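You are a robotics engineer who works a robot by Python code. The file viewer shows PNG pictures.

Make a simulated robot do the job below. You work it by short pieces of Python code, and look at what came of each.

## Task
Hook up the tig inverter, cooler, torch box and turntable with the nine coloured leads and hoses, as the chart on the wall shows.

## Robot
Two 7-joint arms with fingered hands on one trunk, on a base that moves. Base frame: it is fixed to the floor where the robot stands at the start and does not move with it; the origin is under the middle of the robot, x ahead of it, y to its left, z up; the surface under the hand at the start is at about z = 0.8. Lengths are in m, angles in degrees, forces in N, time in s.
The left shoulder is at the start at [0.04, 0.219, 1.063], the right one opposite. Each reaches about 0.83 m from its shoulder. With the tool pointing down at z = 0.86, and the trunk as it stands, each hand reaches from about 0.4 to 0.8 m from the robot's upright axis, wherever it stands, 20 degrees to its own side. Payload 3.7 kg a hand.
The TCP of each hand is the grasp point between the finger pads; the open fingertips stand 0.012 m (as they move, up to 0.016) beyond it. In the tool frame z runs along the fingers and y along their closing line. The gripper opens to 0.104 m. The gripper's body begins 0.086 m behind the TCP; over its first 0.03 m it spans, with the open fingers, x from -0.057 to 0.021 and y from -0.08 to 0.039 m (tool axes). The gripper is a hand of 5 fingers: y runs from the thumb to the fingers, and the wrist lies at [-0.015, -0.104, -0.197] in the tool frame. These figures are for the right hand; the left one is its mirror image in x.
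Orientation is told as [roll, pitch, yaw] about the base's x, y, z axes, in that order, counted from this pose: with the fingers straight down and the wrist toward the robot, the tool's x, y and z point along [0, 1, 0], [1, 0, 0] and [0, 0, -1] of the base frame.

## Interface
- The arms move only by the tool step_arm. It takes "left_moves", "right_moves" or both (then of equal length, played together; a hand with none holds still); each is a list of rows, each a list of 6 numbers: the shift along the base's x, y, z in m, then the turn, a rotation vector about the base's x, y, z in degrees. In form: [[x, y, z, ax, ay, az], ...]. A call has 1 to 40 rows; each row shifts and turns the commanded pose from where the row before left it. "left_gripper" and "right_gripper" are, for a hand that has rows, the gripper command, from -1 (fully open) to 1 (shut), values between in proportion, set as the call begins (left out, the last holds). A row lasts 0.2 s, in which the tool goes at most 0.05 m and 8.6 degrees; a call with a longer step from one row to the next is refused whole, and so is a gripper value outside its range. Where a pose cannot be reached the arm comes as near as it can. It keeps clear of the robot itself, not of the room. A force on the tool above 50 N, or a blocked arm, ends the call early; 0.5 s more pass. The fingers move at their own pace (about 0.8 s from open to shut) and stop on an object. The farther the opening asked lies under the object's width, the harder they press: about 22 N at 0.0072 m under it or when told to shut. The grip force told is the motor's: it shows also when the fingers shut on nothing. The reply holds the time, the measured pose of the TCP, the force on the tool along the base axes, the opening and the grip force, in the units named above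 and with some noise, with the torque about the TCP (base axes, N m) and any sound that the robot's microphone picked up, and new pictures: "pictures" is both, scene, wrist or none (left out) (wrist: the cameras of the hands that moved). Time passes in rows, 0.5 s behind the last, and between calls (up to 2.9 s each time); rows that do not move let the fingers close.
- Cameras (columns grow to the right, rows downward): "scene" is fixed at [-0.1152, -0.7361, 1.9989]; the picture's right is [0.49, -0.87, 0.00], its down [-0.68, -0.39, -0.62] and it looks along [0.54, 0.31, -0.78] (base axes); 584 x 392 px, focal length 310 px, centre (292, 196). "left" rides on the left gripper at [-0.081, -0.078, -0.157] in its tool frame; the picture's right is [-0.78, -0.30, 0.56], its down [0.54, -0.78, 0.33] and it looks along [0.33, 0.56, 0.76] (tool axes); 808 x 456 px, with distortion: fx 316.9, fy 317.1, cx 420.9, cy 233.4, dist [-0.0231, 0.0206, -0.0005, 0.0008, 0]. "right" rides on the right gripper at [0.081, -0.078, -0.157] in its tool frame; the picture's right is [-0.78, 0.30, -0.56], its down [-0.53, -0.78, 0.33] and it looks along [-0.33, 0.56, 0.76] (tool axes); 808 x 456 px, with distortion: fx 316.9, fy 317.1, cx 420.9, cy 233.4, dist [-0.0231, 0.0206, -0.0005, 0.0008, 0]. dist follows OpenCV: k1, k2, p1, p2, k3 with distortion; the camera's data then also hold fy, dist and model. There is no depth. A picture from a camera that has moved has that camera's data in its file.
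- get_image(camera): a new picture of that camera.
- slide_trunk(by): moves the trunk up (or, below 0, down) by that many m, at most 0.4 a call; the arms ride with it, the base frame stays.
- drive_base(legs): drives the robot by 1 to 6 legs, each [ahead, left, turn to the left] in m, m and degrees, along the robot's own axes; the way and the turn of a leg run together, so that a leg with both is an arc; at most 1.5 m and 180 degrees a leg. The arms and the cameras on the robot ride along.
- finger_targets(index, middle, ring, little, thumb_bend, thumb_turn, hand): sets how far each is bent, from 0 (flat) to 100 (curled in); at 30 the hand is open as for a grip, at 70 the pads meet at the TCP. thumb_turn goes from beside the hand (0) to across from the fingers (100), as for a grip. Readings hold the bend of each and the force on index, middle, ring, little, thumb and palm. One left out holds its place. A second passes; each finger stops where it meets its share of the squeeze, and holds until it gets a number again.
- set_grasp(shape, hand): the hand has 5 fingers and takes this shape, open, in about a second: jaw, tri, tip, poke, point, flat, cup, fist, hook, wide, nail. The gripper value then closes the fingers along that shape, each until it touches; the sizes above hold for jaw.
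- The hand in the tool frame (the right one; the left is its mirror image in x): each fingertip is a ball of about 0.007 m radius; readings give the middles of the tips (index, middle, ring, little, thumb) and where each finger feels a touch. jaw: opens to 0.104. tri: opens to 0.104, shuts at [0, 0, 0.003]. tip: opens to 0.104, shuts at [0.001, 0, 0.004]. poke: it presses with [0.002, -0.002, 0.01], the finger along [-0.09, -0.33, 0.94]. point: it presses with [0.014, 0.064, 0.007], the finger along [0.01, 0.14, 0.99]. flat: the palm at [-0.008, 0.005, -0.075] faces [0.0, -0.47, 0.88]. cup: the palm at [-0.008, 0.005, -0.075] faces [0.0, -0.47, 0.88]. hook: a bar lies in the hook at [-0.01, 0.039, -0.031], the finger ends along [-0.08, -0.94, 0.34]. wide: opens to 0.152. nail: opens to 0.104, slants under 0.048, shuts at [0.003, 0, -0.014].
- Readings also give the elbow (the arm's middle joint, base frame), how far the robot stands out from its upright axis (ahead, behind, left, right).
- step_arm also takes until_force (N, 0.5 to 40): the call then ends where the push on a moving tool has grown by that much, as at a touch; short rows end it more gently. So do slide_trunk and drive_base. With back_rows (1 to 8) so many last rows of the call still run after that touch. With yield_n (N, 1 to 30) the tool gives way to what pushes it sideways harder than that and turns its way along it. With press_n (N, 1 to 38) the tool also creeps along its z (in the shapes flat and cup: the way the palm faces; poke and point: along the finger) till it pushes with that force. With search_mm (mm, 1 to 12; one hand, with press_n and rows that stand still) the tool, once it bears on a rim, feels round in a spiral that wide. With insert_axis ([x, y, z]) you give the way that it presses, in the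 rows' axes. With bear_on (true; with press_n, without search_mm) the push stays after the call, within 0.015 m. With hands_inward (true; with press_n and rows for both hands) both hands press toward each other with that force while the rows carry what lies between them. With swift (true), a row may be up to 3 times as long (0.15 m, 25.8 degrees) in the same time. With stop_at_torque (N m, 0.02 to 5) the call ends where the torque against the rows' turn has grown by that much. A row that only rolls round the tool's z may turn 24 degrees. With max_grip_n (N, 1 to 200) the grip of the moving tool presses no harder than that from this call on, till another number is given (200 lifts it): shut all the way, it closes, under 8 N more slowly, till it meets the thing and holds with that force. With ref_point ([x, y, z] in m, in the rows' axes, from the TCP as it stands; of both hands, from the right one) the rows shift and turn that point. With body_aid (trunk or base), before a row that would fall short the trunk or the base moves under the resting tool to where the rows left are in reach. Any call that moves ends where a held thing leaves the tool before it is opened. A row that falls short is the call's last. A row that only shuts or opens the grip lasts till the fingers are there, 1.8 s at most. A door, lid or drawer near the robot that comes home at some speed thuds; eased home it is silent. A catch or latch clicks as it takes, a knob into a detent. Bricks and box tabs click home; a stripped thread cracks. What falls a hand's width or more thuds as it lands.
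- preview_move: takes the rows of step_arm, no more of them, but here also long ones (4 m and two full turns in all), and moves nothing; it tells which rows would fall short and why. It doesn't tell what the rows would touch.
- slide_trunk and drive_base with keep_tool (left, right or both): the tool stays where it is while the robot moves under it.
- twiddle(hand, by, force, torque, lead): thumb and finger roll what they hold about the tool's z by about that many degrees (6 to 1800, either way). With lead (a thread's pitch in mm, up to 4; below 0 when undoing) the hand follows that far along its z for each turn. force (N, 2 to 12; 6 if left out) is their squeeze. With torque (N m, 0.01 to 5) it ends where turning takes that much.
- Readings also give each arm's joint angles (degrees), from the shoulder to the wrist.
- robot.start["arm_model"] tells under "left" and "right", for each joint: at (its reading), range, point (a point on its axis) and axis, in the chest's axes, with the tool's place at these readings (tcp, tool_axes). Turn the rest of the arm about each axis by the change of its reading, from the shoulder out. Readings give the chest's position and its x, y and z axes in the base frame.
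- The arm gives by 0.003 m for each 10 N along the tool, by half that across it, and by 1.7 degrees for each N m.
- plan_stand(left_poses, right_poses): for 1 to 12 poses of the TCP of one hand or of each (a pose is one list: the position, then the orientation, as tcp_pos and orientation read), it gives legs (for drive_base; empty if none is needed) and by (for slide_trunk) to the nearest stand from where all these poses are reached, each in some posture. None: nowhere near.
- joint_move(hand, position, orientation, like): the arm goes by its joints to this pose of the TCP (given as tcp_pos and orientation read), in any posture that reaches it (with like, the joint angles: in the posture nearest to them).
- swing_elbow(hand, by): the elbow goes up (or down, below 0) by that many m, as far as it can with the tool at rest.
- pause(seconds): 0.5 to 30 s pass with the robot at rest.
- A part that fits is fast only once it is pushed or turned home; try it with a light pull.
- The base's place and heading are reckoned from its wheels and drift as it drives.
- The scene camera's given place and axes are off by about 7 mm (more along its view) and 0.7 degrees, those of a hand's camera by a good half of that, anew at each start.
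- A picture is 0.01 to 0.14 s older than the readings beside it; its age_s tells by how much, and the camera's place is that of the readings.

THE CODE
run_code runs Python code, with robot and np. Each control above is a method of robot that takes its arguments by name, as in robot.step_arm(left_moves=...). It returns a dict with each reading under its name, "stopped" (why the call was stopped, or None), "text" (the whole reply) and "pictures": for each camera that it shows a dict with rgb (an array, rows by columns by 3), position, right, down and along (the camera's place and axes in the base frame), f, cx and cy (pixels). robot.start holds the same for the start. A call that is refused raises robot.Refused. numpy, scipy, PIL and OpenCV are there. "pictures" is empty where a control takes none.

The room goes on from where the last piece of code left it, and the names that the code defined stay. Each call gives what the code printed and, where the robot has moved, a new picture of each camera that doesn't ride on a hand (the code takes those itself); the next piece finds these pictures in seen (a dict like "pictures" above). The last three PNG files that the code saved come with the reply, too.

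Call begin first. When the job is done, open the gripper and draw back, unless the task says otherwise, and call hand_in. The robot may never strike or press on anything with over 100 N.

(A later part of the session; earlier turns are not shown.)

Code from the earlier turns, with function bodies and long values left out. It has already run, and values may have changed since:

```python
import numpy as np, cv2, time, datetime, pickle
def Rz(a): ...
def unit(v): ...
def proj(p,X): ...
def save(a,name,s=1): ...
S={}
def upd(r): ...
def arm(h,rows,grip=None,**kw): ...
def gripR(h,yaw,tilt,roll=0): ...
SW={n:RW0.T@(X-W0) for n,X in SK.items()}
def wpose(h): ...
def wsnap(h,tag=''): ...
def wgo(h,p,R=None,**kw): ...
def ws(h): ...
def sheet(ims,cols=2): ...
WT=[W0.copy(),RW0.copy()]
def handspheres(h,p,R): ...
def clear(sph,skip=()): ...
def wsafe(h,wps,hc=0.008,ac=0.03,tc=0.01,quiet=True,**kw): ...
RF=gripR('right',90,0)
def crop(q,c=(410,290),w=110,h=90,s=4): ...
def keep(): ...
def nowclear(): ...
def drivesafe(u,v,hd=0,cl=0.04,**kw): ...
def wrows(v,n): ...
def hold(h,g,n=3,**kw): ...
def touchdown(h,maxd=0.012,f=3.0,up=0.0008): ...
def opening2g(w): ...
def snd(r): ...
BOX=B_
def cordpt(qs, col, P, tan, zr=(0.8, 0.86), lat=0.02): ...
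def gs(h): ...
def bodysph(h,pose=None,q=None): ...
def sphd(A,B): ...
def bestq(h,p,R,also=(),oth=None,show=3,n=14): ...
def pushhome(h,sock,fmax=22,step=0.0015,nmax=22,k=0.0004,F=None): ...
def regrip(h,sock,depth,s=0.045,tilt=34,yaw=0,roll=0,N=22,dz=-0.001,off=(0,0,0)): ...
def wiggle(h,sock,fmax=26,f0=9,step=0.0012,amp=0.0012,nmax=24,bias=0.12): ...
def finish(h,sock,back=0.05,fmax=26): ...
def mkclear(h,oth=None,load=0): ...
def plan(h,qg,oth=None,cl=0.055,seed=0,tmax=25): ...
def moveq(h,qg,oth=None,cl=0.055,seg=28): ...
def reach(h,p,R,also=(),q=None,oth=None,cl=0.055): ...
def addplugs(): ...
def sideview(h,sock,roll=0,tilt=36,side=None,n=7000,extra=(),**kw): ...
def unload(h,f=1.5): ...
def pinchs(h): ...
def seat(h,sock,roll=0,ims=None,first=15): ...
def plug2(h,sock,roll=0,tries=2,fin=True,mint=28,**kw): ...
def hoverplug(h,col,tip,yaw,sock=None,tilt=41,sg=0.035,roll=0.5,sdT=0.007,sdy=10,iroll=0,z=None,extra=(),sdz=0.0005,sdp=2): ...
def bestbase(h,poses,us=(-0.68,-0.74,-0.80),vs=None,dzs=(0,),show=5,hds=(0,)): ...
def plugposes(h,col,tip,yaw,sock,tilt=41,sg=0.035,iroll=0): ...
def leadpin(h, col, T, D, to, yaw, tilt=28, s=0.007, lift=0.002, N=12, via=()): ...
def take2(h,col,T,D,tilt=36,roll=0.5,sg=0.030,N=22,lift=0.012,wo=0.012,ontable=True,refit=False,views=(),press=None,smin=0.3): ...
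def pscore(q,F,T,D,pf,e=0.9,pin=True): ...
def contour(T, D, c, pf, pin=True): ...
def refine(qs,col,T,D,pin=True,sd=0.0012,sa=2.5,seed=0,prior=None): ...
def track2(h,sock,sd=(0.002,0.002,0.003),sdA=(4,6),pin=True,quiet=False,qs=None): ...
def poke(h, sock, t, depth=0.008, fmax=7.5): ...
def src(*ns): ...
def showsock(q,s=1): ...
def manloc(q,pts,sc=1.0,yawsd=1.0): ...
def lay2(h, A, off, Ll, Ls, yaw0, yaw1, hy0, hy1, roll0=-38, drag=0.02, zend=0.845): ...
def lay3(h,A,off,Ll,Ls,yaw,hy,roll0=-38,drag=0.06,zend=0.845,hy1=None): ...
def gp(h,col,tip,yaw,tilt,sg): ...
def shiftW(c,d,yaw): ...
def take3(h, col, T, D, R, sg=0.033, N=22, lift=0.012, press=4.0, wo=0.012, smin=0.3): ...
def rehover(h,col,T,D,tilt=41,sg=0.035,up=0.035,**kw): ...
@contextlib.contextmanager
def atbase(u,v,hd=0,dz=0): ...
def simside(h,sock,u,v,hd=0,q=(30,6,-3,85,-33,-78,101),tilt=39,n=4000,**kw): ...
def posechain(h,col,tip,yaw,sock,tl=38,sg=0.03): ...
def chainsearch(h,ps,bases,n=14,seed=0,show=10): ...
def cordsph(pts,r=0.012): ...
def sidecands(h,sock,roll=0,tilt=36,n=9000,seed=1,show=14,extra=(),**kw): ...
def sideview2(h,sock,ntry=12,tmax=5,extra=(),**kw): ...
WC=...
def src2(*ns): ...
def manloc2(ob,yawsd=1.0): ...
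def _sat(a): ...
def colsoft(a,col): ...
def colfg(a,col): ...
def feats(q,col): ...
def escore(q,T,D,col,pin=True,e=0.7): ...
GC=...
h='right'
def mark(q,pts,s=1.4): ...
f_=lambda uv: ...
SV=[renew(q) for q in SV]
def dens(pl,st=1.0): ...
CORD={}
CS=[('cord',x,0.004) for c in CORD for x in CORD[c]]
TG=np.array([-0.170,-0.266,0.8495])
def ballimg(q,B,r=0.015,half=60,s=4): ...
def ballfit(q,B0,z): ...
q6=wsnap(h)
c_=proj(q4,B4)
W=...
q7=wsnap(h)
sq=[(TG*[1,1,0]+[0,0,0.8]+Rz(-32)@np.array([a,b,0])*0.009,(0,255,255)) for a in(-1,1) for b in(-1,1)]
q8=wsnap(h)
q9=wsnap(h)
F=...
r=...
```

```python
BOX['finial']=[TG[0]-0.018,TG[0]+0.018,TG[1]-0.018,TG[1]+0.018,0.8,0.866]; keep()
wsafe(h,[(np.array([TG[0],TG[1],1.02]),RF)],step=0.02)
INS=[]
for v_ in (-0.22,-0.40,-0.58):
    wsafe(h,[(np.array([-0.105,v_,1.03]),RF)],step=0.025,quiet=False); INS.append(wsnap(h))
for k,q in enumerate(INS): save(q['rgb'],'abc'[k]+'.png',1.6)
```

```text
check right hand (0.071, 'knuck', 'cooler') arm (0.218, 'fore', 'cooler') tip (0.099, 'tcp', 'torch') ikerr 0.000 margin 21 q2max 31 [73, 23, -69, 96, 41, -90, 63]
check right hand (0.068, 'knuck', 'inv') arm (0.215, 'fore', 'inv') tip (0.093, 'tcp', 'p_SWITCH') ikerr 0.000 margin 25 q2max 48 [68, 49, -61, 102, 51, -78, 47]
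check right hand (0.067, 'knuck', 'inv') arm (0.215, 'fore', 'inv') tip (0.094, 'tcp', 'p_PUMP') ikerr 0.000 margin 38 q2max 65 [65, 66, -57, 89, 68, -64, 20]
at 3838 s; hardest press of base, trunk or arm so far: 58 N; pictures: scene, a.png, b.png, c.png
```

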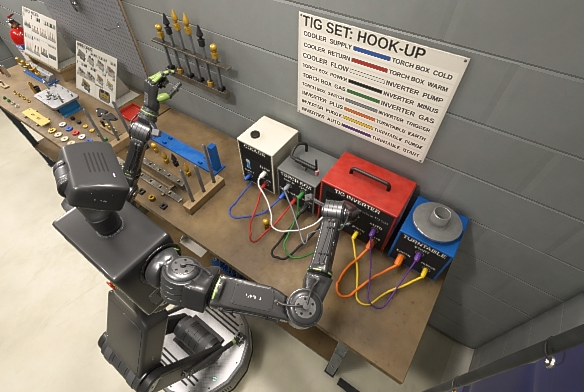

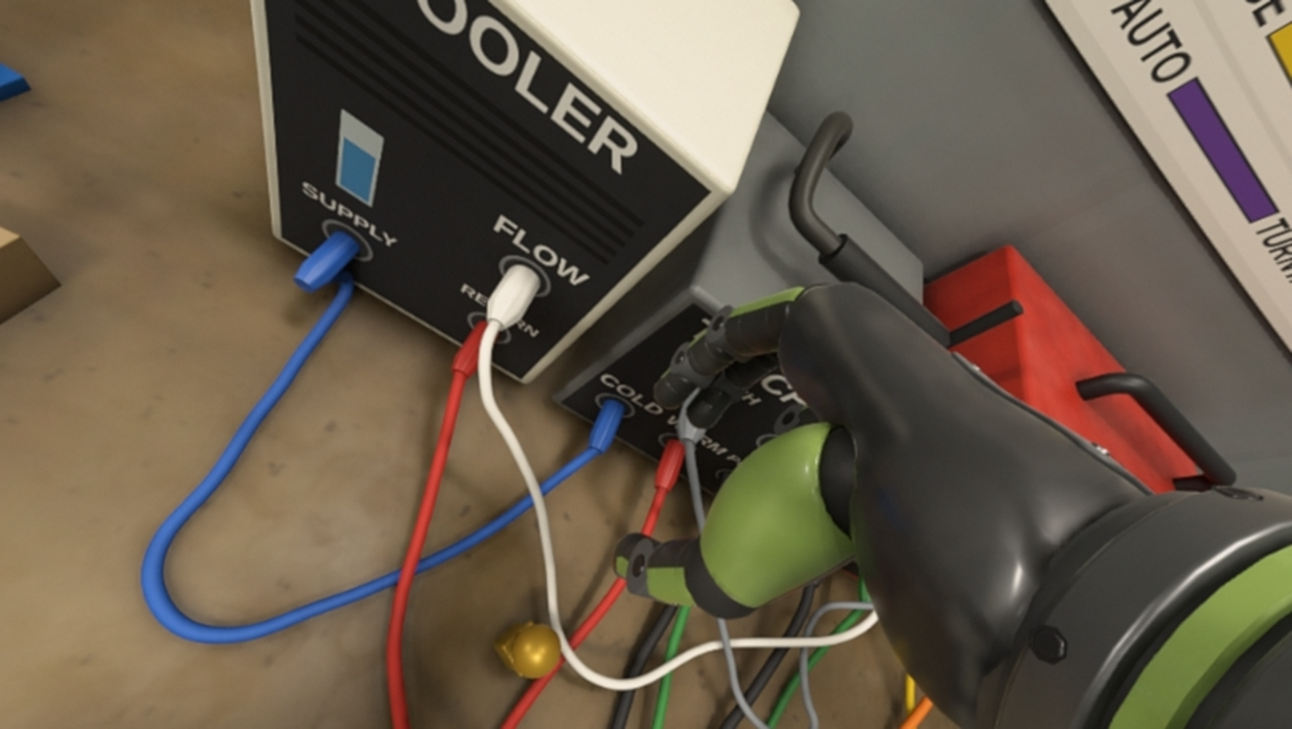

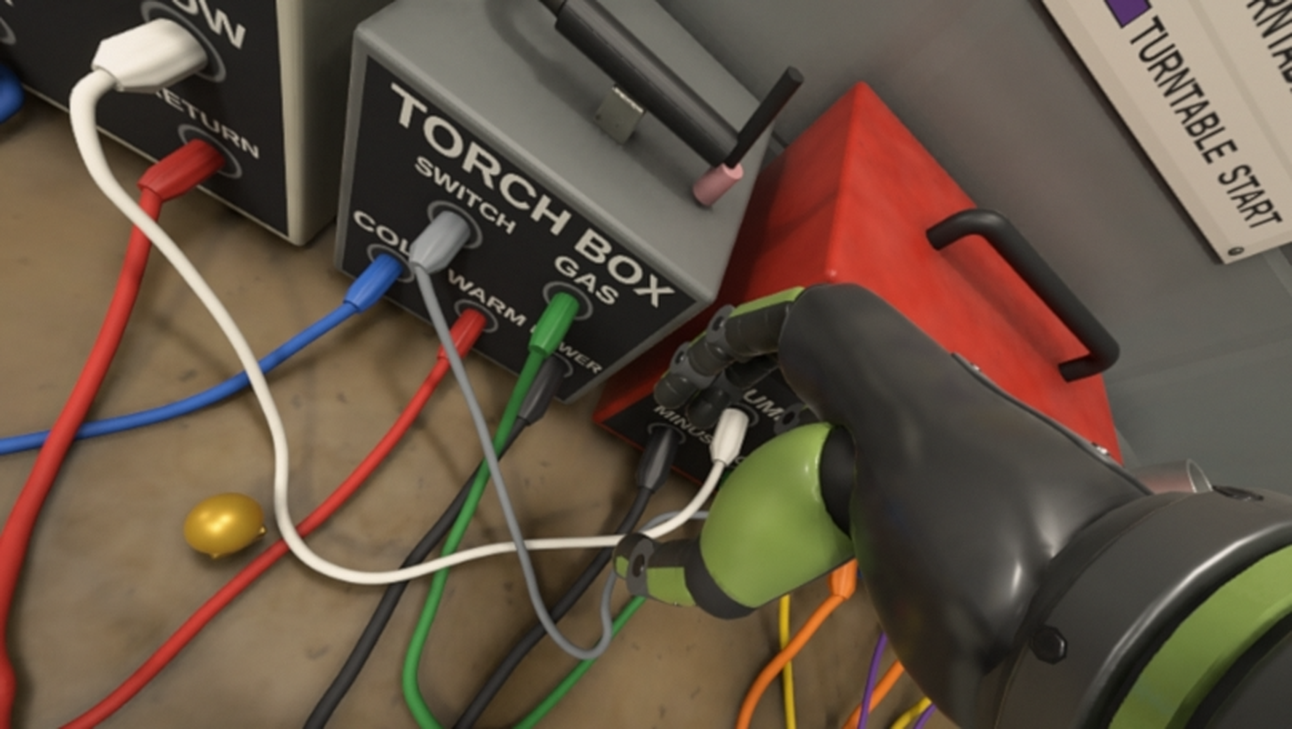

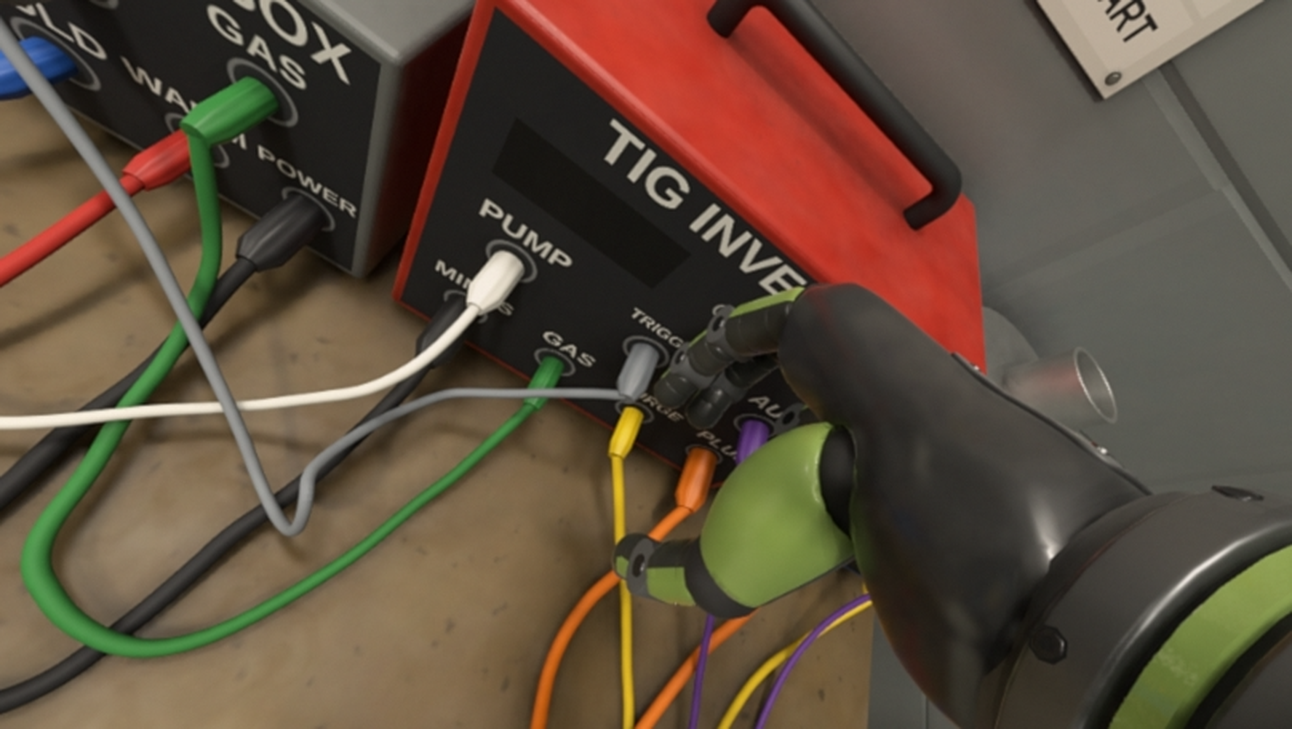

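```python
wsafe(h,[(np.array([-0.16,-0.55,1.05]),RF)],step=0.025)
Rg=gripR(h,0,20)
reach(h,np.array([-0.14,-0.45,1.05]),Rg,also=[(np.array([-0.075,-0.45,1.03]),Rg),(np.array([-0.075,-0.25,1.03]),Rg),(np.array([-0.075,-0.68,1.03]),Rg)],oth=bodysph('left')+WC+GC)
GR=[]
for v_ in (-0.66,-0.52,-0.36,-0.22):
    try:
        wsafe(h,[(np.array([-0.075,v_,1.03]),Rg)],step=0.025,hc=0.02,quiet=False); GR.append(wsnap(h))
    except RuntimeError as e: print(v_,e)
for k,q in enumerate(GR[:3]): save(q['rgb'],'abc'[k]+'.png',1.6)
```

```text
q [92, 43, -93, 105, 56, -111, 151] margin 3 arm 0.163 other 0.191 trunk 0.106
   way [[92, 43, -93, 105, 56, -111, 151]]
right w [-0.1404 -0.4484  1.0541] F [ 0.3  0.7 -1.4] T [0.0, -0.04, -0.02] open 0.0508 ff [0.0, 0.1, 0.1, 0.0, 0.0, 0.1] q [91, 43, -92, 106, 55, -113, 151] elb [-0.386 -0.591  1.243]
check right hand (0.072, 'thumb', 'inv') arm (0.168, 'fore', 'inv') tip (0.066, 'tcp', 'inv') ikerr 0.000 margin 5 q2max 56 [90, 57, -94, 78, 49, -84, 121]
check right hand (0.072, 'thumb', 'inv') arm (0.166, 'fore', 'inv') tip (0.066, 'tcp', 'inv') ikerr 0.000 margin 16 q2max 56 [90, 45, -94, 88, 51, -99, 137]
check right hand (0.071, 'thumb', 'inv') arm (0.168, 'fore', 'inv') tip (0.065, 'tcp', 'inv') ikerr 0.000 margin 4 q2max 42 [87, 23, -90, 83, 52, -110, 149]
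check right hand (0.072, 'thumb', 'cooler') arm (0.162, 'fore', 'cooler') tip (0.068, 'tcp', 'torch') ikerr 0.000 margin 1 q2max 21 [86, 0, -89, 65, 52, -114, 153]
at 3859 s; hardest press of base, trunk or arm so far: 58 N; pictures: scene, a.png, b.png, c.png
```

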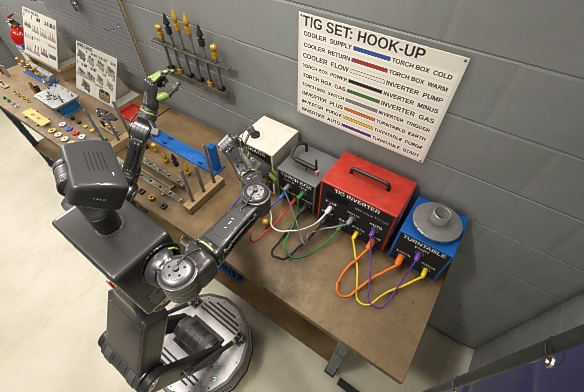

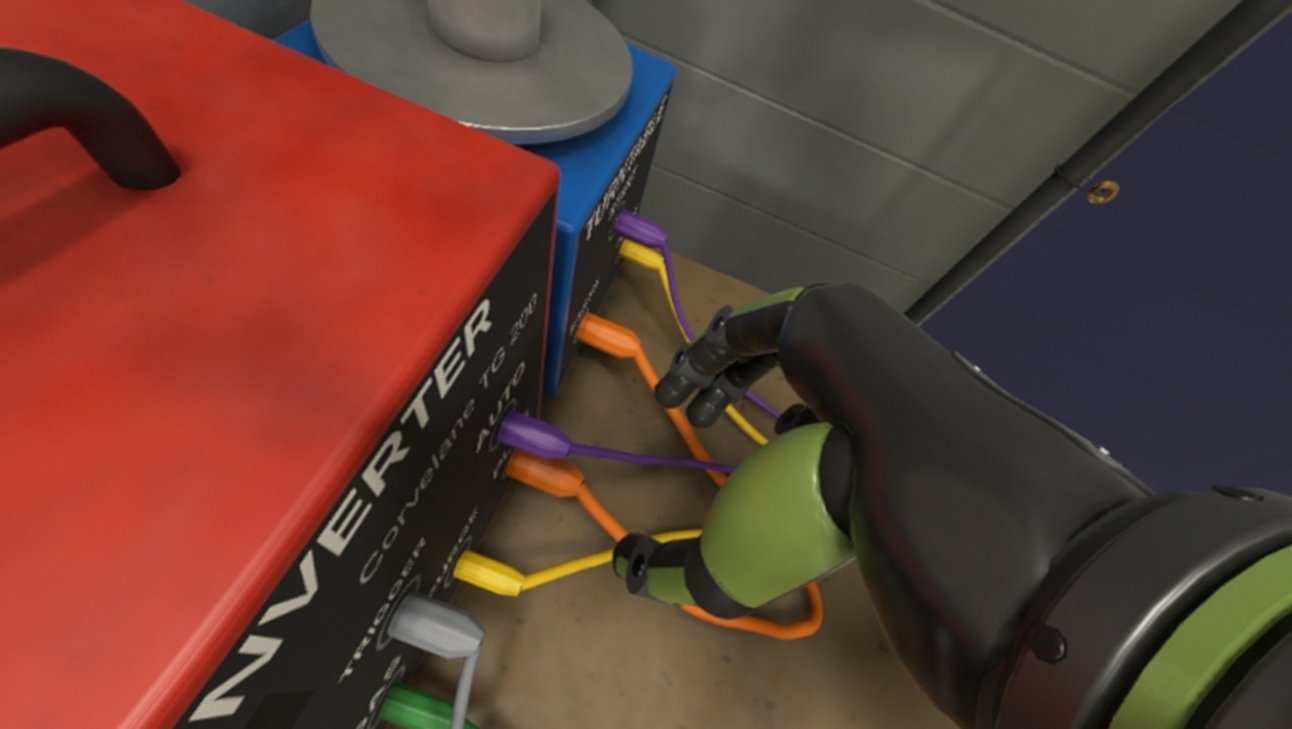

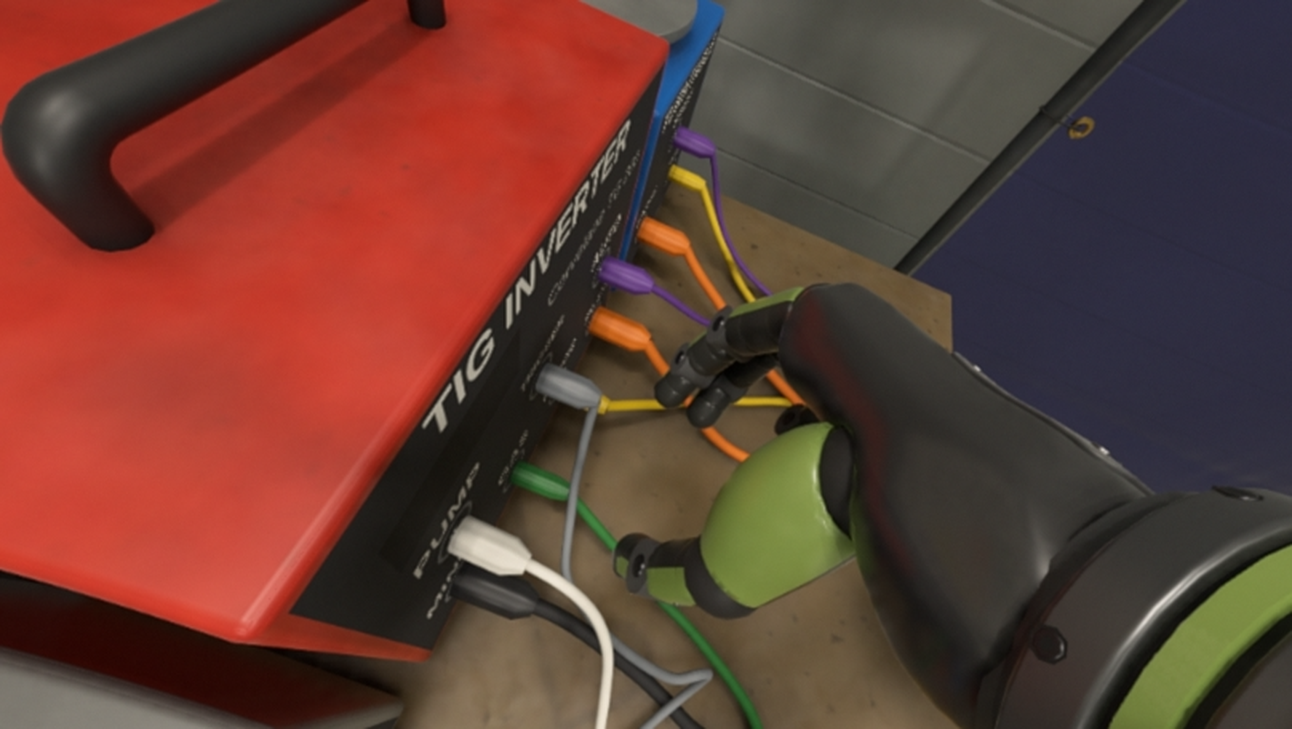

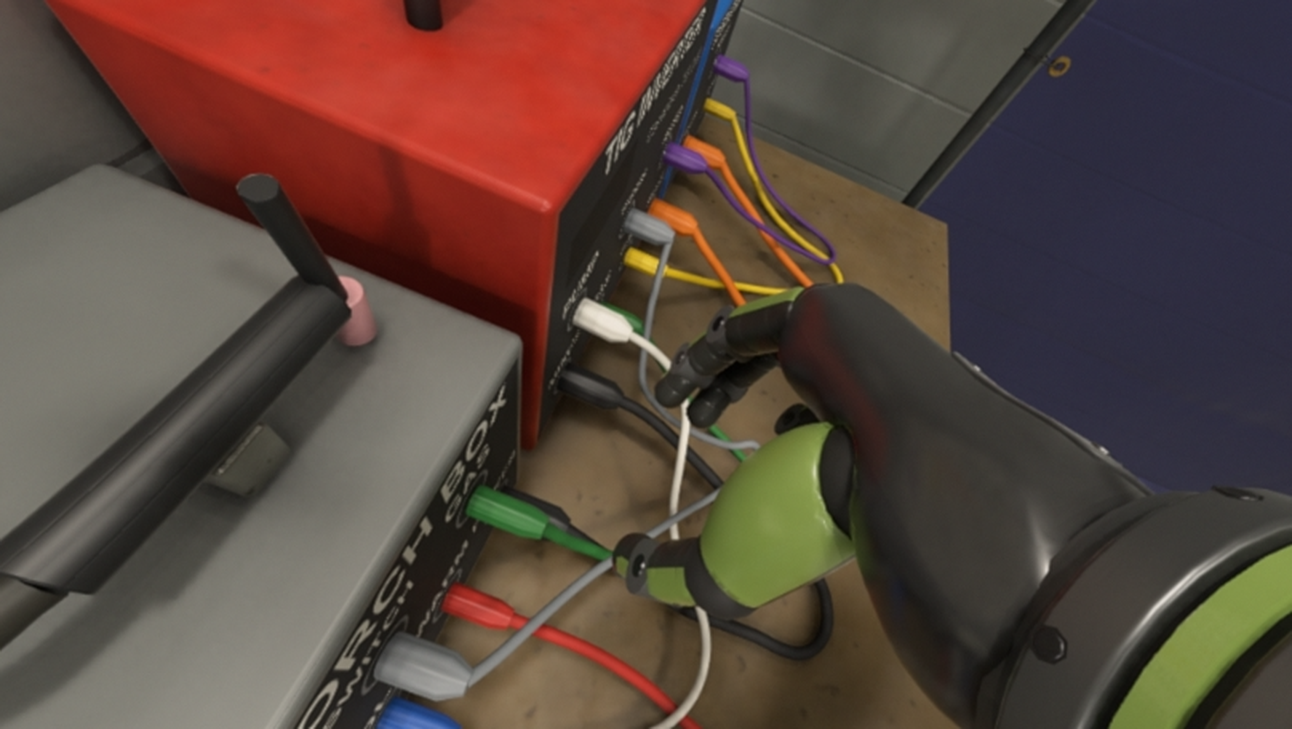

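```python
save(GR[3]['rgb'],'a.png',1.6)
save(sheet([crop(INS[0],proj(INS[0],SW['SUPPLY']+[-0.03,0,-0.02]),70,60,4),crop(SV[2],proj(SV[2],SW['SUPPLY']+[-0.03,0,-0.02]),70,60,4)],2),'b.png'); print(SW['SUPPLY'],SW['RETURN']); ws(h)
```

```text
[ 0.     -0.0376  0.86  ] [ 0.     -0.1373  0.86  ]
right w [-0.0726 -0.2203  1.0298] F [-0.5  0.2 -0.3] T [0.02, -0.02, -0.01] open 0.0508 ff [0.0, 0.0, 0.0, 0.1, 0.1, 0.0] q [87, 0, -90, 64, 53, -114, 153] elb [-0.308 -0.371  1.219]
at 3859 s; hardest press of base, trunk or arm so far: 58 N; pictures: a.png, b.png
```

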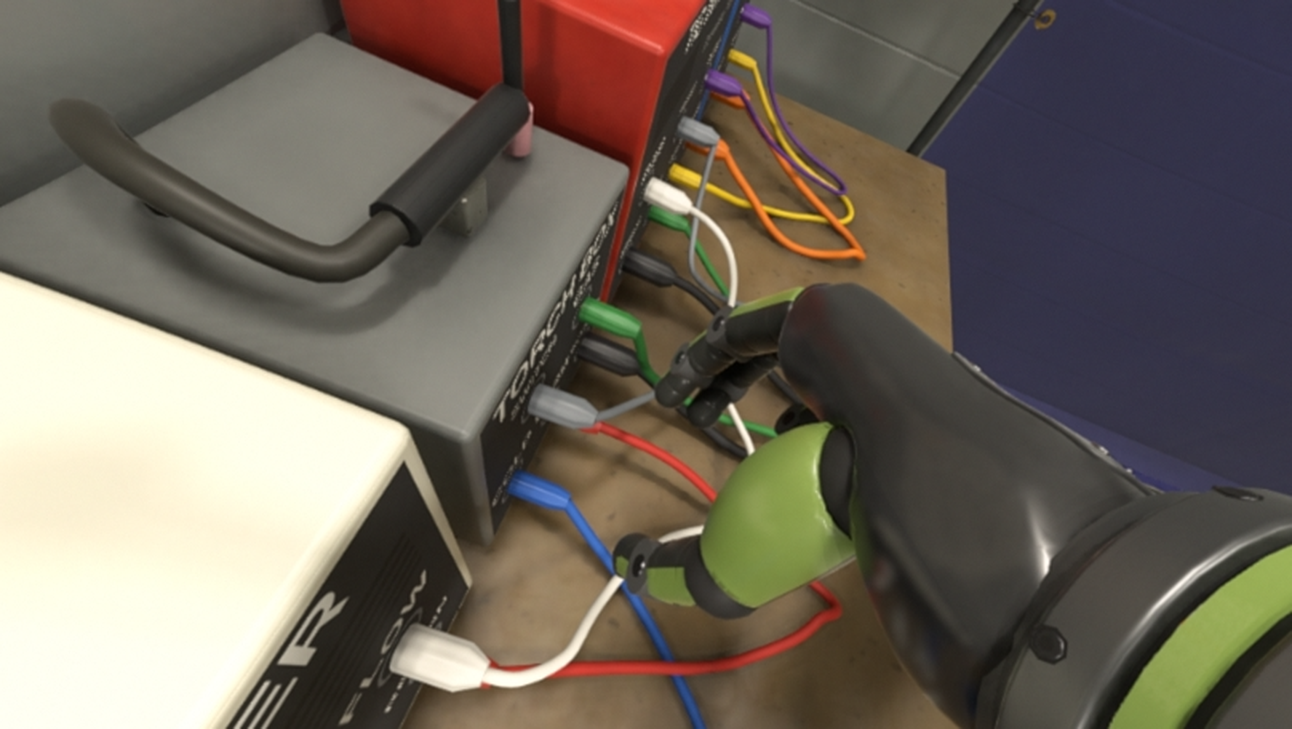

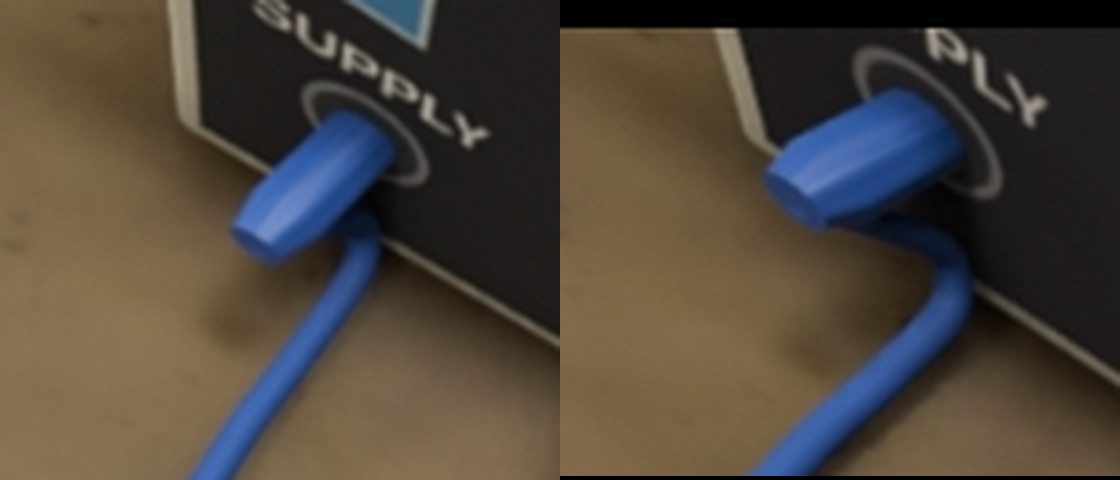

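```python
wsafe(h,[(np.array([-0.15,-0.40,1.06]),Rg)],step=0.025,quiet=False)
A0=np.array([-0.222,-0.11,0.81])
q0=bestq(h,A0+[0,-0.02,0.2],RF,also=[(A0,RF),(A0+[-0.06,0,0],RF)],oth=bodysph('left'),show=3)
for x in (A0+[0,-0.02,0.2],A0,A0+[-0.06,0,0]): print(clear(handspheres(h,x,RF)),round(sphd(handspheres(h,x,RF),CS),3))
```

```text
check right hand (0.079, 'thumb', 'cooler') arm (0.167, 'fore', 'cooler') tip (0.074, 'tcp', 'torch') ikerr 0.000 margin 1 q2max 36 [95, 37, -96, 106, 62, -114, 159]
   q [102, 10, -107, 111, 59, -80, 106] margin 22 arm 0.160 other 0.149 trunk 0.073
   q [75, 12, -81, 111, 41, -102, 88] margin 13 arm 0.154 other 0.152 trunk 0.071
   q [59, 7, -64, 111, 24, -112, 72] margin 3 arm 0.126 other 0.153 trunk 0.056
(0.145, 'cam', 'rod3') 0.173
(0.039, 'curl', 'table') 0.057
(0.039, 'curl', 'table') 0.097
at 3861 s; hardest press of base, trunk or arm so far: 58 N; pictures: scene
```

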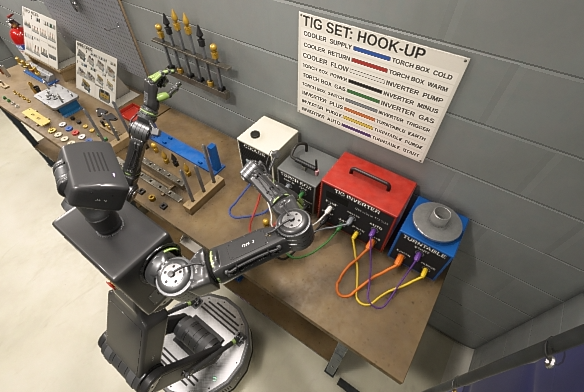

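```python
drivesafe(-0.77,-0.10,0)
reach(h,A0+[0,-0.05,0.2],RF,also=[(A0,RF),(A0+[-0.06,0,0],RF)],oth=bodysph('left')+WC+GC)
qa=wsnap(h); wsafe(h,[(A0+[-0.01,-0.03,0.07],RF)],step=0.02,quiet=False); qb=wsnap(h)
Ap=cordpt([qa,qb],'blue',A0,90,zr=(0.80,0.83),lat=0.03)
mark(qb,[(Ap,(255,0,255))]).save('a.png'); mark(qa,[(Ap,(255,0,255))]+[(SW[n],(255,255,0)) for n in SW]).save('b.png')
```

```text
drive clearance (0.08, 'left upper', 'parts')
base [-0.771 -0.103  0.321]
   q [79, 27, -80, 99, 46, -83, 71] margin 32 arm 0.156 other 0.157 trunk 0.103
   way [[79, 27, -80, 99, 46, -83, 71]]
right w [-0.2227 -0.1611  1.0101] F [-0.1 -0.2 -0.1] T [0.0, -0.02, 0.01] open 0.0508 ff [0.0, 0.1, 0.1, 0.0, 0.0, 0.0] q [78, 27, -80, 99, 46, -84, 71] elb [-0.446 -0.442  1.179]
check right hand (0.084, 'knuck', 'finial') arm (0.196, 'fore', 'rod3') tip (0.069, 'tcp', 'table') ikerr 0.000 margin 32 q2max 26 [66, 23, -87, 92, 32, -73, 77]
blue cord [-0.2164 -0.11    0.8128] sd z 0.0078 score 0.70
at 3873 s; hardest press of base, trunk or arm so far: 58 N; pictures: scene, a.png, b.png
```

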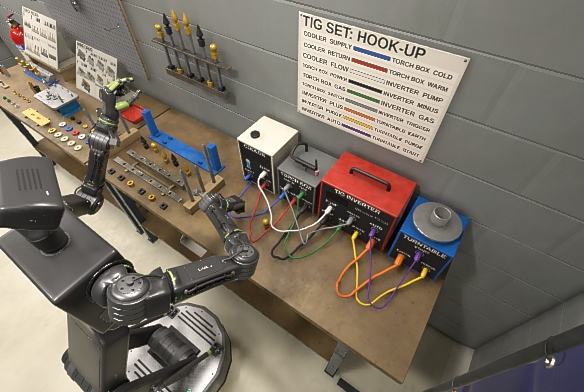

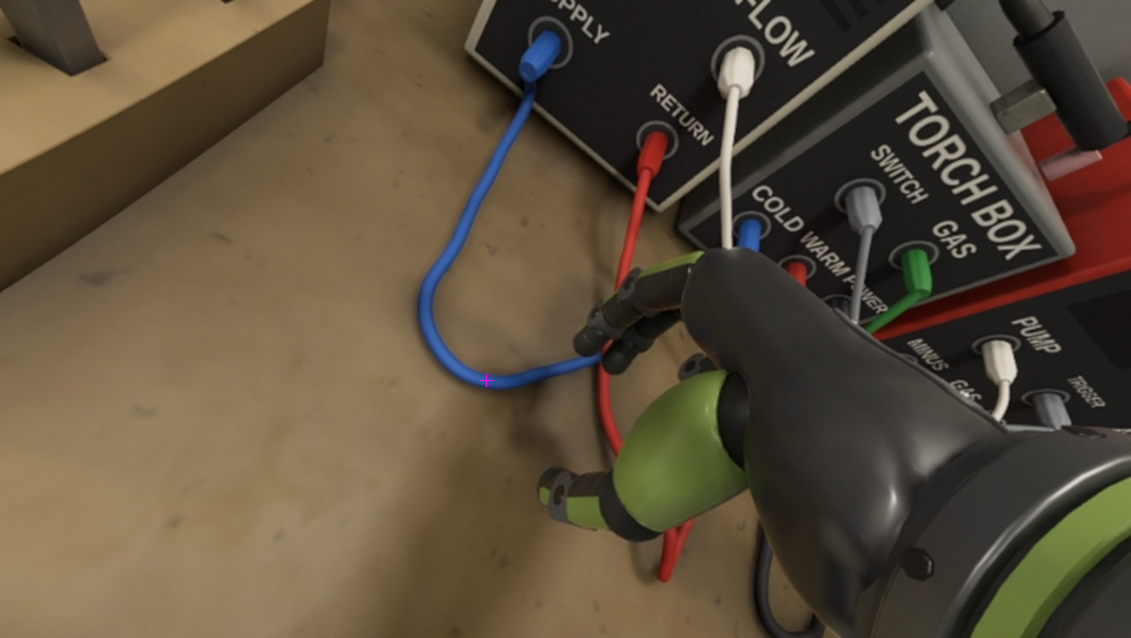

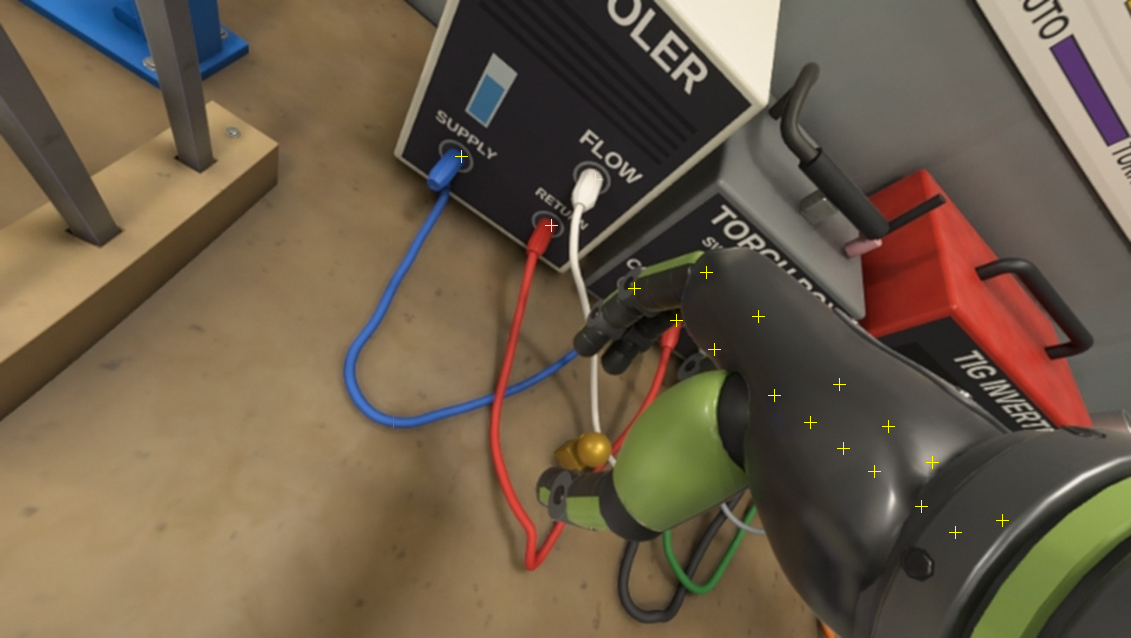

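```python
Ap=cordpt([qa,qb],'blue',np.array([-0.216,-0.098,0.81]),80,zr=(0.803,0.812),lat=0.02)
hold(h,opening2g(0.034),2)
G=np.array([Ap[0],Ap[1],0.819])
wsafe(h,[(G+[0,0,0.03],RF)],step=0.015); wsafe(h,[(G,RF)],step=0.008,tc=-1,until_force=3)
touchdown(h,0.010,f=2.5,up=0.001)
hold(h,1,5,max_grip_n=6); gs(h); qc=wsnap(h)
arm(h,wrows([0,0,0.002],2)+[[0]*6]*3); F0=np.array(S[h+'_mean force'])@WT[1]; print(F0)
for k in range(7):
    r=arm(h,wrows([-0.0025,0.0005,0],2)+[[0]*6]*3); snd(r); F=np.array(S[h+'_mean force'])@WT[1]; print(k,F.round(1),end=' | ')
    if F[0]>1.5 or r.get('stopped'): break
gs(h); qd=wsnap(h); save(sheet([qc['rgb'],qd['rgb']],1),'a.png',1.3)
```

```text
blue cord [-0.2168 -0.0979  0.8075] sd z 0.0027 score 0.75
STOPPED: stopped in row 10 (right hand): the force on the tool changed by as much as was asked; the commanded pose now lies on the row's line, as far along as the tool got
touch True tips low [0.8007 0.8006 0.8017]
  open 0.0000 motor 6.3 ff [0.1, 0.1, 0.0, 0.0, 0.0, 0.0] tips [[7.6, -0.4, 3.2], [0.5, -12.3, 3.7]] touch [(1, [2.0, 11.4, -2.8]), (4, [-1.3, -1.2, -0.7])]
[ 0.8238 -0.2513  0.08  ]
0 [ 1.1 -0.5  0.1] | 1 [ 2.1 -1.5  0.4] |   open 0.0000 motor 5.9 ff [0.1, 0.0, 0.0, 0.1, 0.1, 0.1] tips [[7.6, -0.4, 3.2], [0.5, -12.3, 3.7]] touch [(1, [2.0, 10.0, -3.8]), (4, [-1.3, -1.2, -0.7])]
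at 3887 s; hardest press of base, trunk or arm so far: 58 N; pictures: scene, a.png
```

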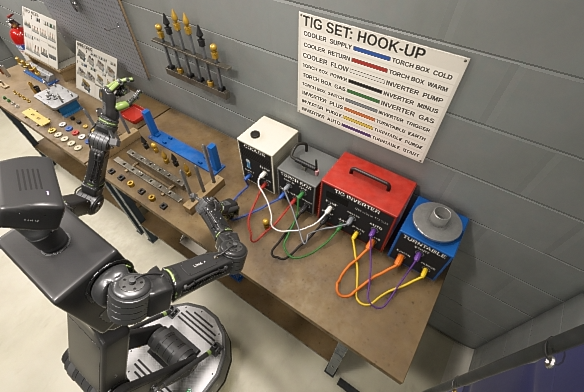

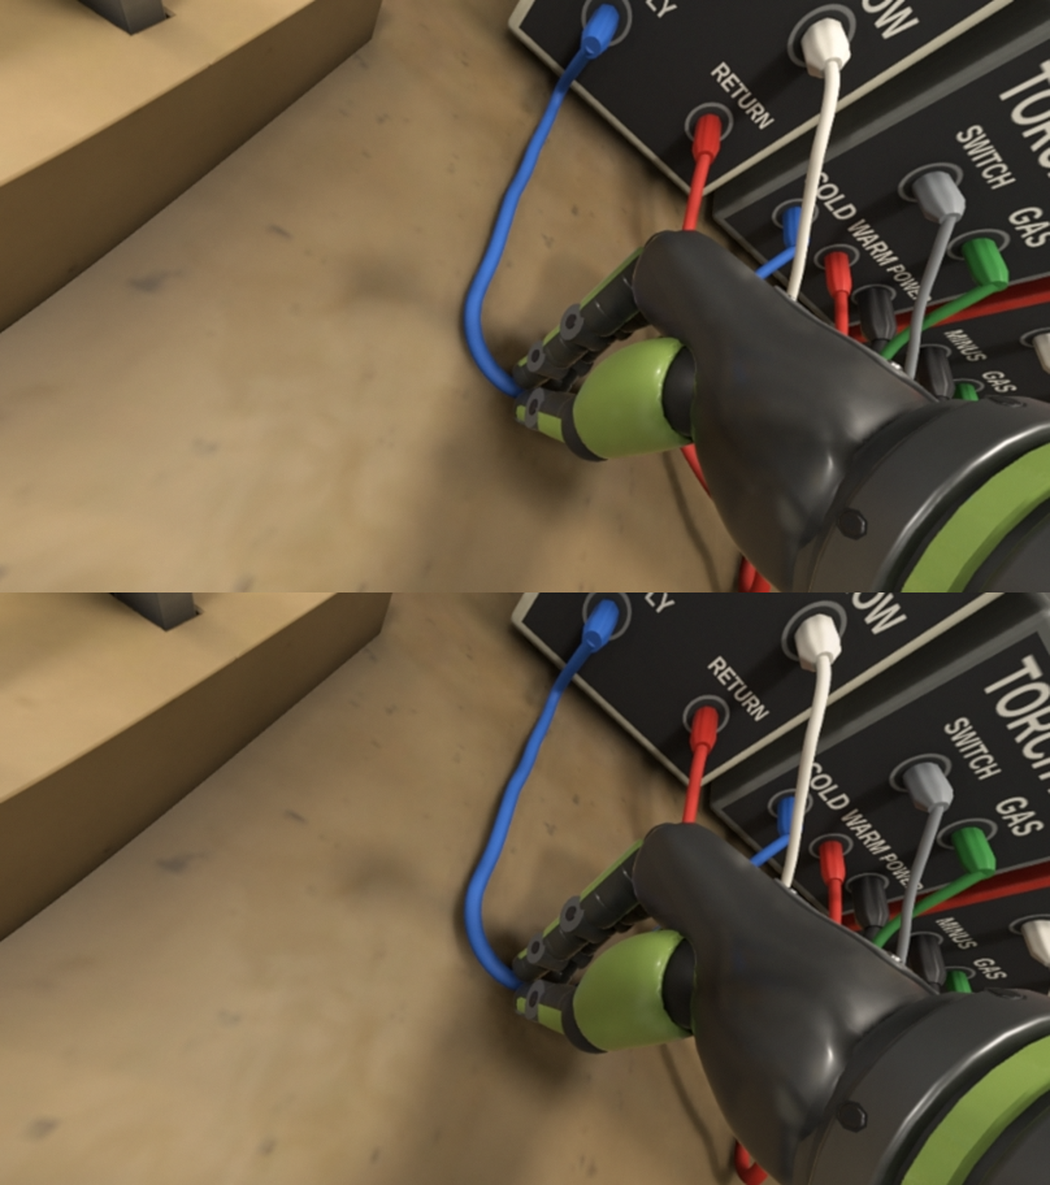

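```python
Cc=np.array([-0.045,SW['COLD'][1]]); p0=wpose(h)[0]; rad=np.linalg.norm(p0[:2]-Cc)-0.008
arm(h,wrows(np.r_[unit(Cc-p0[:2])*0.004,0],2)+[[0]*6]*3); print((np.array(S[h+'_mean force'])@WT[1]).round(1))
print(clear(handspheres(h,np.array([-0.262,-0.16,p0[2]]),RF)))
ims=[]
for k in range(12):
    p=wpose(h)[0]; rr=unit(p[:2]-Cc); tn=np.array([-rr[1],rr[0]]); tn=tn if tn[1]<0 else -tn
    d=np.r_[tn*0.006+rr*np.clip(rad-np.linalg.norm(p[:2]-Cc),-0.002,0.0),0]
    r=arm(h,wrows(d/2,2)+[[0]*6]*3); snd(r); F=np.array(S[h+'_mean force'])@WT[1]; print(k,F.round(1),end=' | ')
    if np.linalg.norm(F[:2])>1.8 or r.get('stopped'): break
print(); ws(h); qd=wsnap(h); save(qd['rgb'],'a.png',1.4)
```

```text
[ 0.8 -0.4  0.2]
(0.048, 'curl', 'table')
0 [ 0.8  0.1 -0.2] | 1 [1.  0.  0.1] | 2 [0.8 0.2 0. ] | 3 [0.9 0.3 0.3] | 4 [ 1.1 -0.4  0.1] | 5 [ 1.1 -0.2 -0.1] | 6 [ 1.5 -0.  -0. ] | 7 [ 1.6 -0.  -0.4] | 8 [ 1.5 -0.1  0.1] | 9 [ 1.5 -0.2 -0.3] | 10 [2.  0.2 0. ] | 
right w [-0.2539 -0.1592  0.8155] F [1.8 0.5 0.1] T [-0.02, 0.0, 0.02] open 0.0 ff [0.0, 0.0, 0.0, 0.1, 0.0, 0.0] q [59, 25, -90, 92, 24, -69, 81] elb [-0.477 -0.439  1.083]
at 3901 s; hardest press of base, trunk or arm so far: 58 N; pictures: scene, a.png
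```

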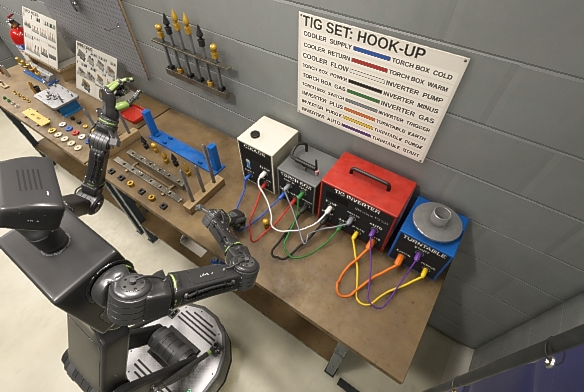

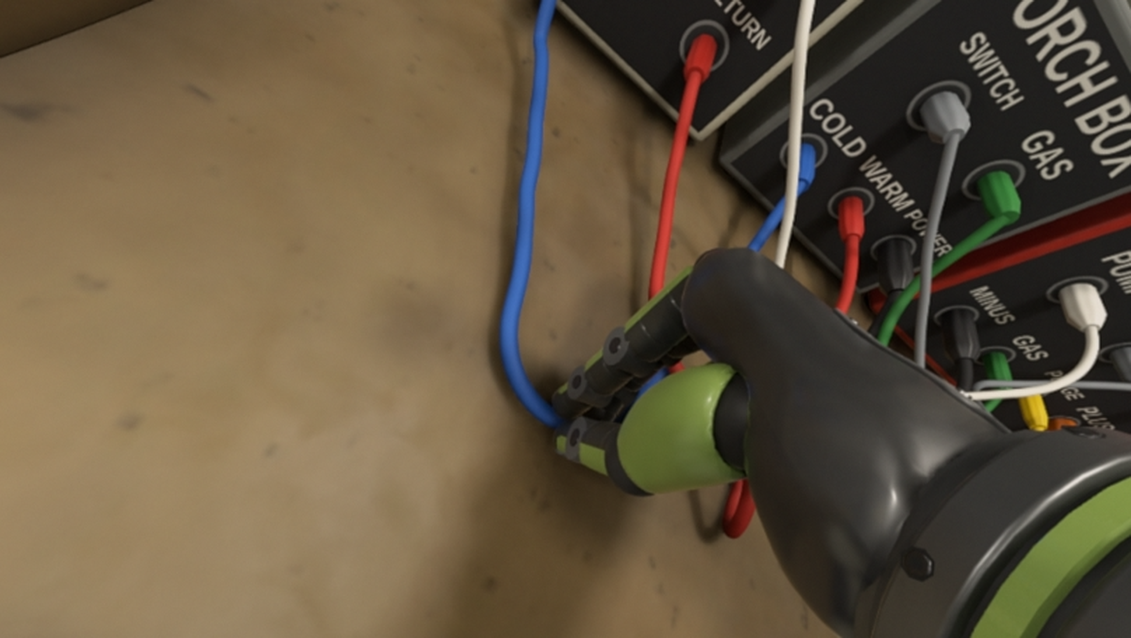

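```python
arm(h,wrows([0.003,0,0],2)+[[0]*6]*2)
r=hold(h,opening2g(0.03),4); snd(r); p,R=wpose(h)
r=wgo(h,p+[0,0,0.06],R,step=0.008); snd(r); ws(h)
wsafe(h,[(np.array([-0.20,-0.17,0.97]),RF),(np.array([-0.14,-0.20,1.02]),RF)],step=0.02,quiet=False)
qd=wsnap(h); save(qd['rgb'],'a.png',1.5)
```

```text
right w [-0.2468 -0.1583  0.8774] F [ 0.5 -0.1  0.2] T [-0.02, 0.03, -0.03] open 0.031 ff [0.0, 0.0, 0.1, 0.0, 0.1, 0.0] q [65, 27, -87, 97, 30, -74, 78] elb [-0.466 -0.444  1.11 ]
check right hand (0.085, 'knuck', 'finial') arm (0.218, 'fore', 'rod3') tip (0.082, 'tcp', 'table') ikerr 0.000 margin 37 q2max 27 [80, 26, -78, 79, 50, -74, 55]
at 3909 s; hardest press of base, trunk or arm so far: 58 N; pictures: scene, a.png
```

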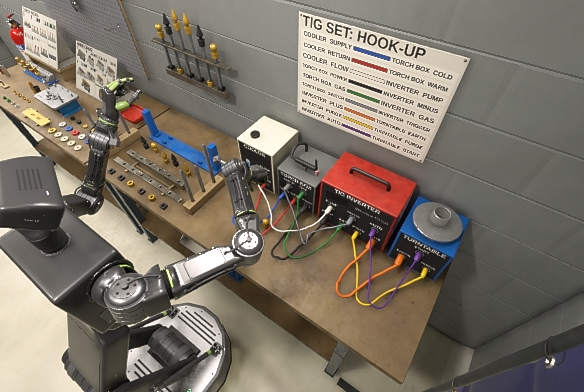

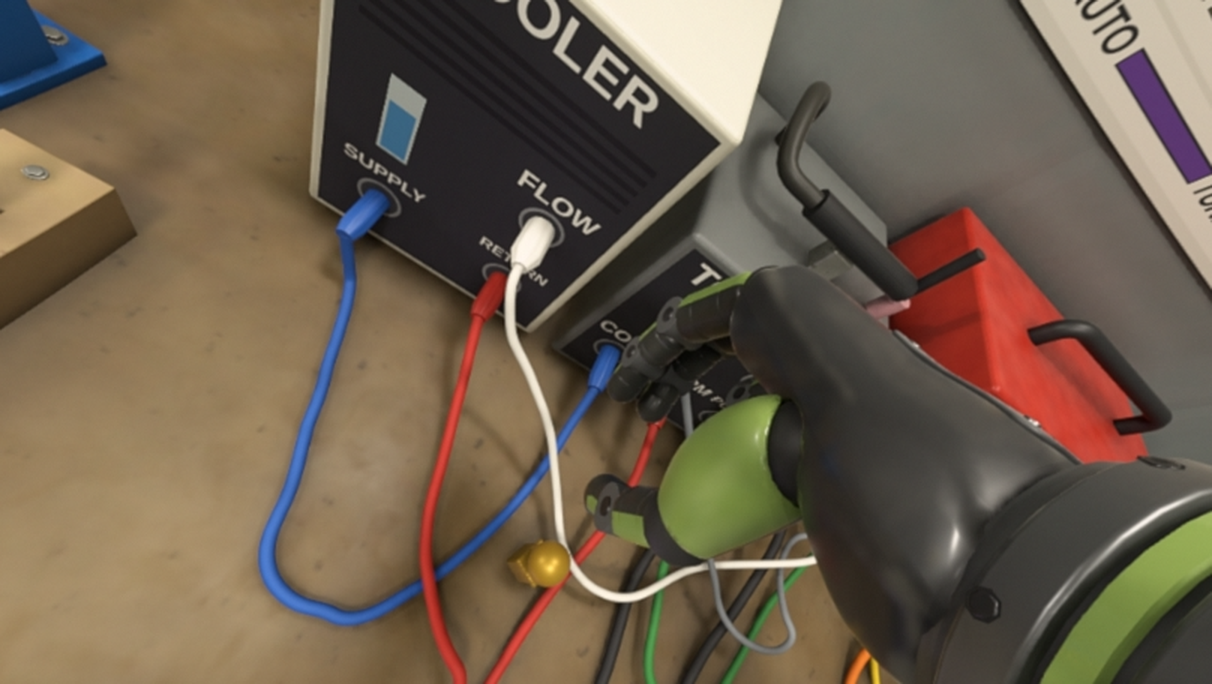

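```python
ims=[]
wsafe(h,[(np.array([-0.06,-0.14,1.14]),RF)],step=0.02,quiet=False,hc=0.02); qe=wsnap(h)
ims=[crop(qe,proj(qe,SW[n]+[-0.015,0,0]),40,40,5) for n in('SUPPLY','RETURN','FLOW')]
wsafe(h,[(np.array([-0.06,-0.34,1.14]),RF)],step=0.02,quiet=False,hc=0.02); qf=wsnap(h)
ims+=[crop(qf,proj(qf,SW[n]+[-0.015,0,0]),40,40,5) for n in('COLD','WARM','SWITCH')]
save(sheet(ims,3),'a.png')
wsafe(h,[(np.array([-0.22,-0.36,1.14]),RF)],step=0.03,quiet=False)
drivesafe(-1.0,-0.10,0)
moveq('right',[6,10,-15,120,0,-20,30],bodysph('left'))
moveq('left',[6,14,-10,120,0,-20,30],bodysph('right'))
for hh in('left','right'):
    upd(robot.set_grasp(shape='jaw',hand=hh)); hold(hh,-1,3); ws(hh)
print(nowclear())
s0=robot.start['pictures']['scene']['rgb']; s1=robot.get_image(camera='scene')['pictures']['scene']['rgb']
save(sheet([s0,s1],1),'b.png',1.9)
```

```text
check right hand (0.086, 'knuck', 'cooler') arm (0.24, 'fore', 'cooler') tip (0.08, 'tcp', 'cooler') ikerr 0.000 margin 22 q2max 23 [95, -1, -72, 33, 58, -73, 34]
check right hand (0.105, 'knuck', 'torchtop') arm (0.261, 'fore', 'torchtop') tip (0.085, 'tcp', 'cooler') ikerr 0.000 margin 25 q2max 25 [92, 25, -68, 47, 63, -73, 20]
check right hand (0.116, 'knuck', 'torchtop') arm (0.272, 'fore', 'torchtop') tip (0.111, 'tcp', 'torchtop') ikerr 0.000 margin 32 q2max 54 [90, 54, -70, 100, 67, -83, 44]
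drive clearance (0.183, 'left upper', 'parts')
base [-0.998 -0.099  0.021]
   way [[6, 10, -15, 120, 0, -20, 30]]
right w [-0.4622 -0.186   1.0845] F [0.3 0.1 0.8] T [0.0, 0.0, 0.0] open 0.031 ff [0.0, 0.1, 0.1, 0.1, 0.0, 0.0] q [7, 13, -17, 120, -8, -21, 40] elb [-0.906 -0.38   0.926]
   way [[6, 14, -10, 120, 0, -20, 30]]
left w [-0.4544  0.0515  1.0869] F [-1.5 -0.2 -0.3] T [0.01, 0.01, 0.02] open 0.0305 ff [0.0, 0.0, 0.0, 0.0, 0.0, 0.0] q [6, 19, -14, 121, -13, -21, 47] elb [-0.906  0.223  0.934]
left w [-0.4537  0.0516  1.0872] F [0.5 0.5 0. ] T [0.02, -0.01, -0.01] open 0.1032 ff [0.0, 0.0, 0.1, 0.0, 0.1, 0.0] q [7, 19, -14, 121, -12, -21, 47] elb [-0.906  0.223  0.934]
right w [-0.4625 -0.1862  1.0847] F [-0.3  0.2 -0.3] T [0.02, -0.02, -0.02] open 0.0982 ff [0.1, 0.0, 0.1, 0.0, 0.1, 0.0] q [7, 13, -17, 120, -8, -21, 40] elb [-0.904 -0.38   0.922]
{'left': ((0.284, 'fore', 'parts'), (0.191, 'curl', 'rod3')), 'right': ((0.325, 'fore', 'table'), (0.282, 'thumb', 'table'))}
at 3933 s; hardest press of base, trunk or arm so far: 58 N; pictures: scene, a.png, b.png
```

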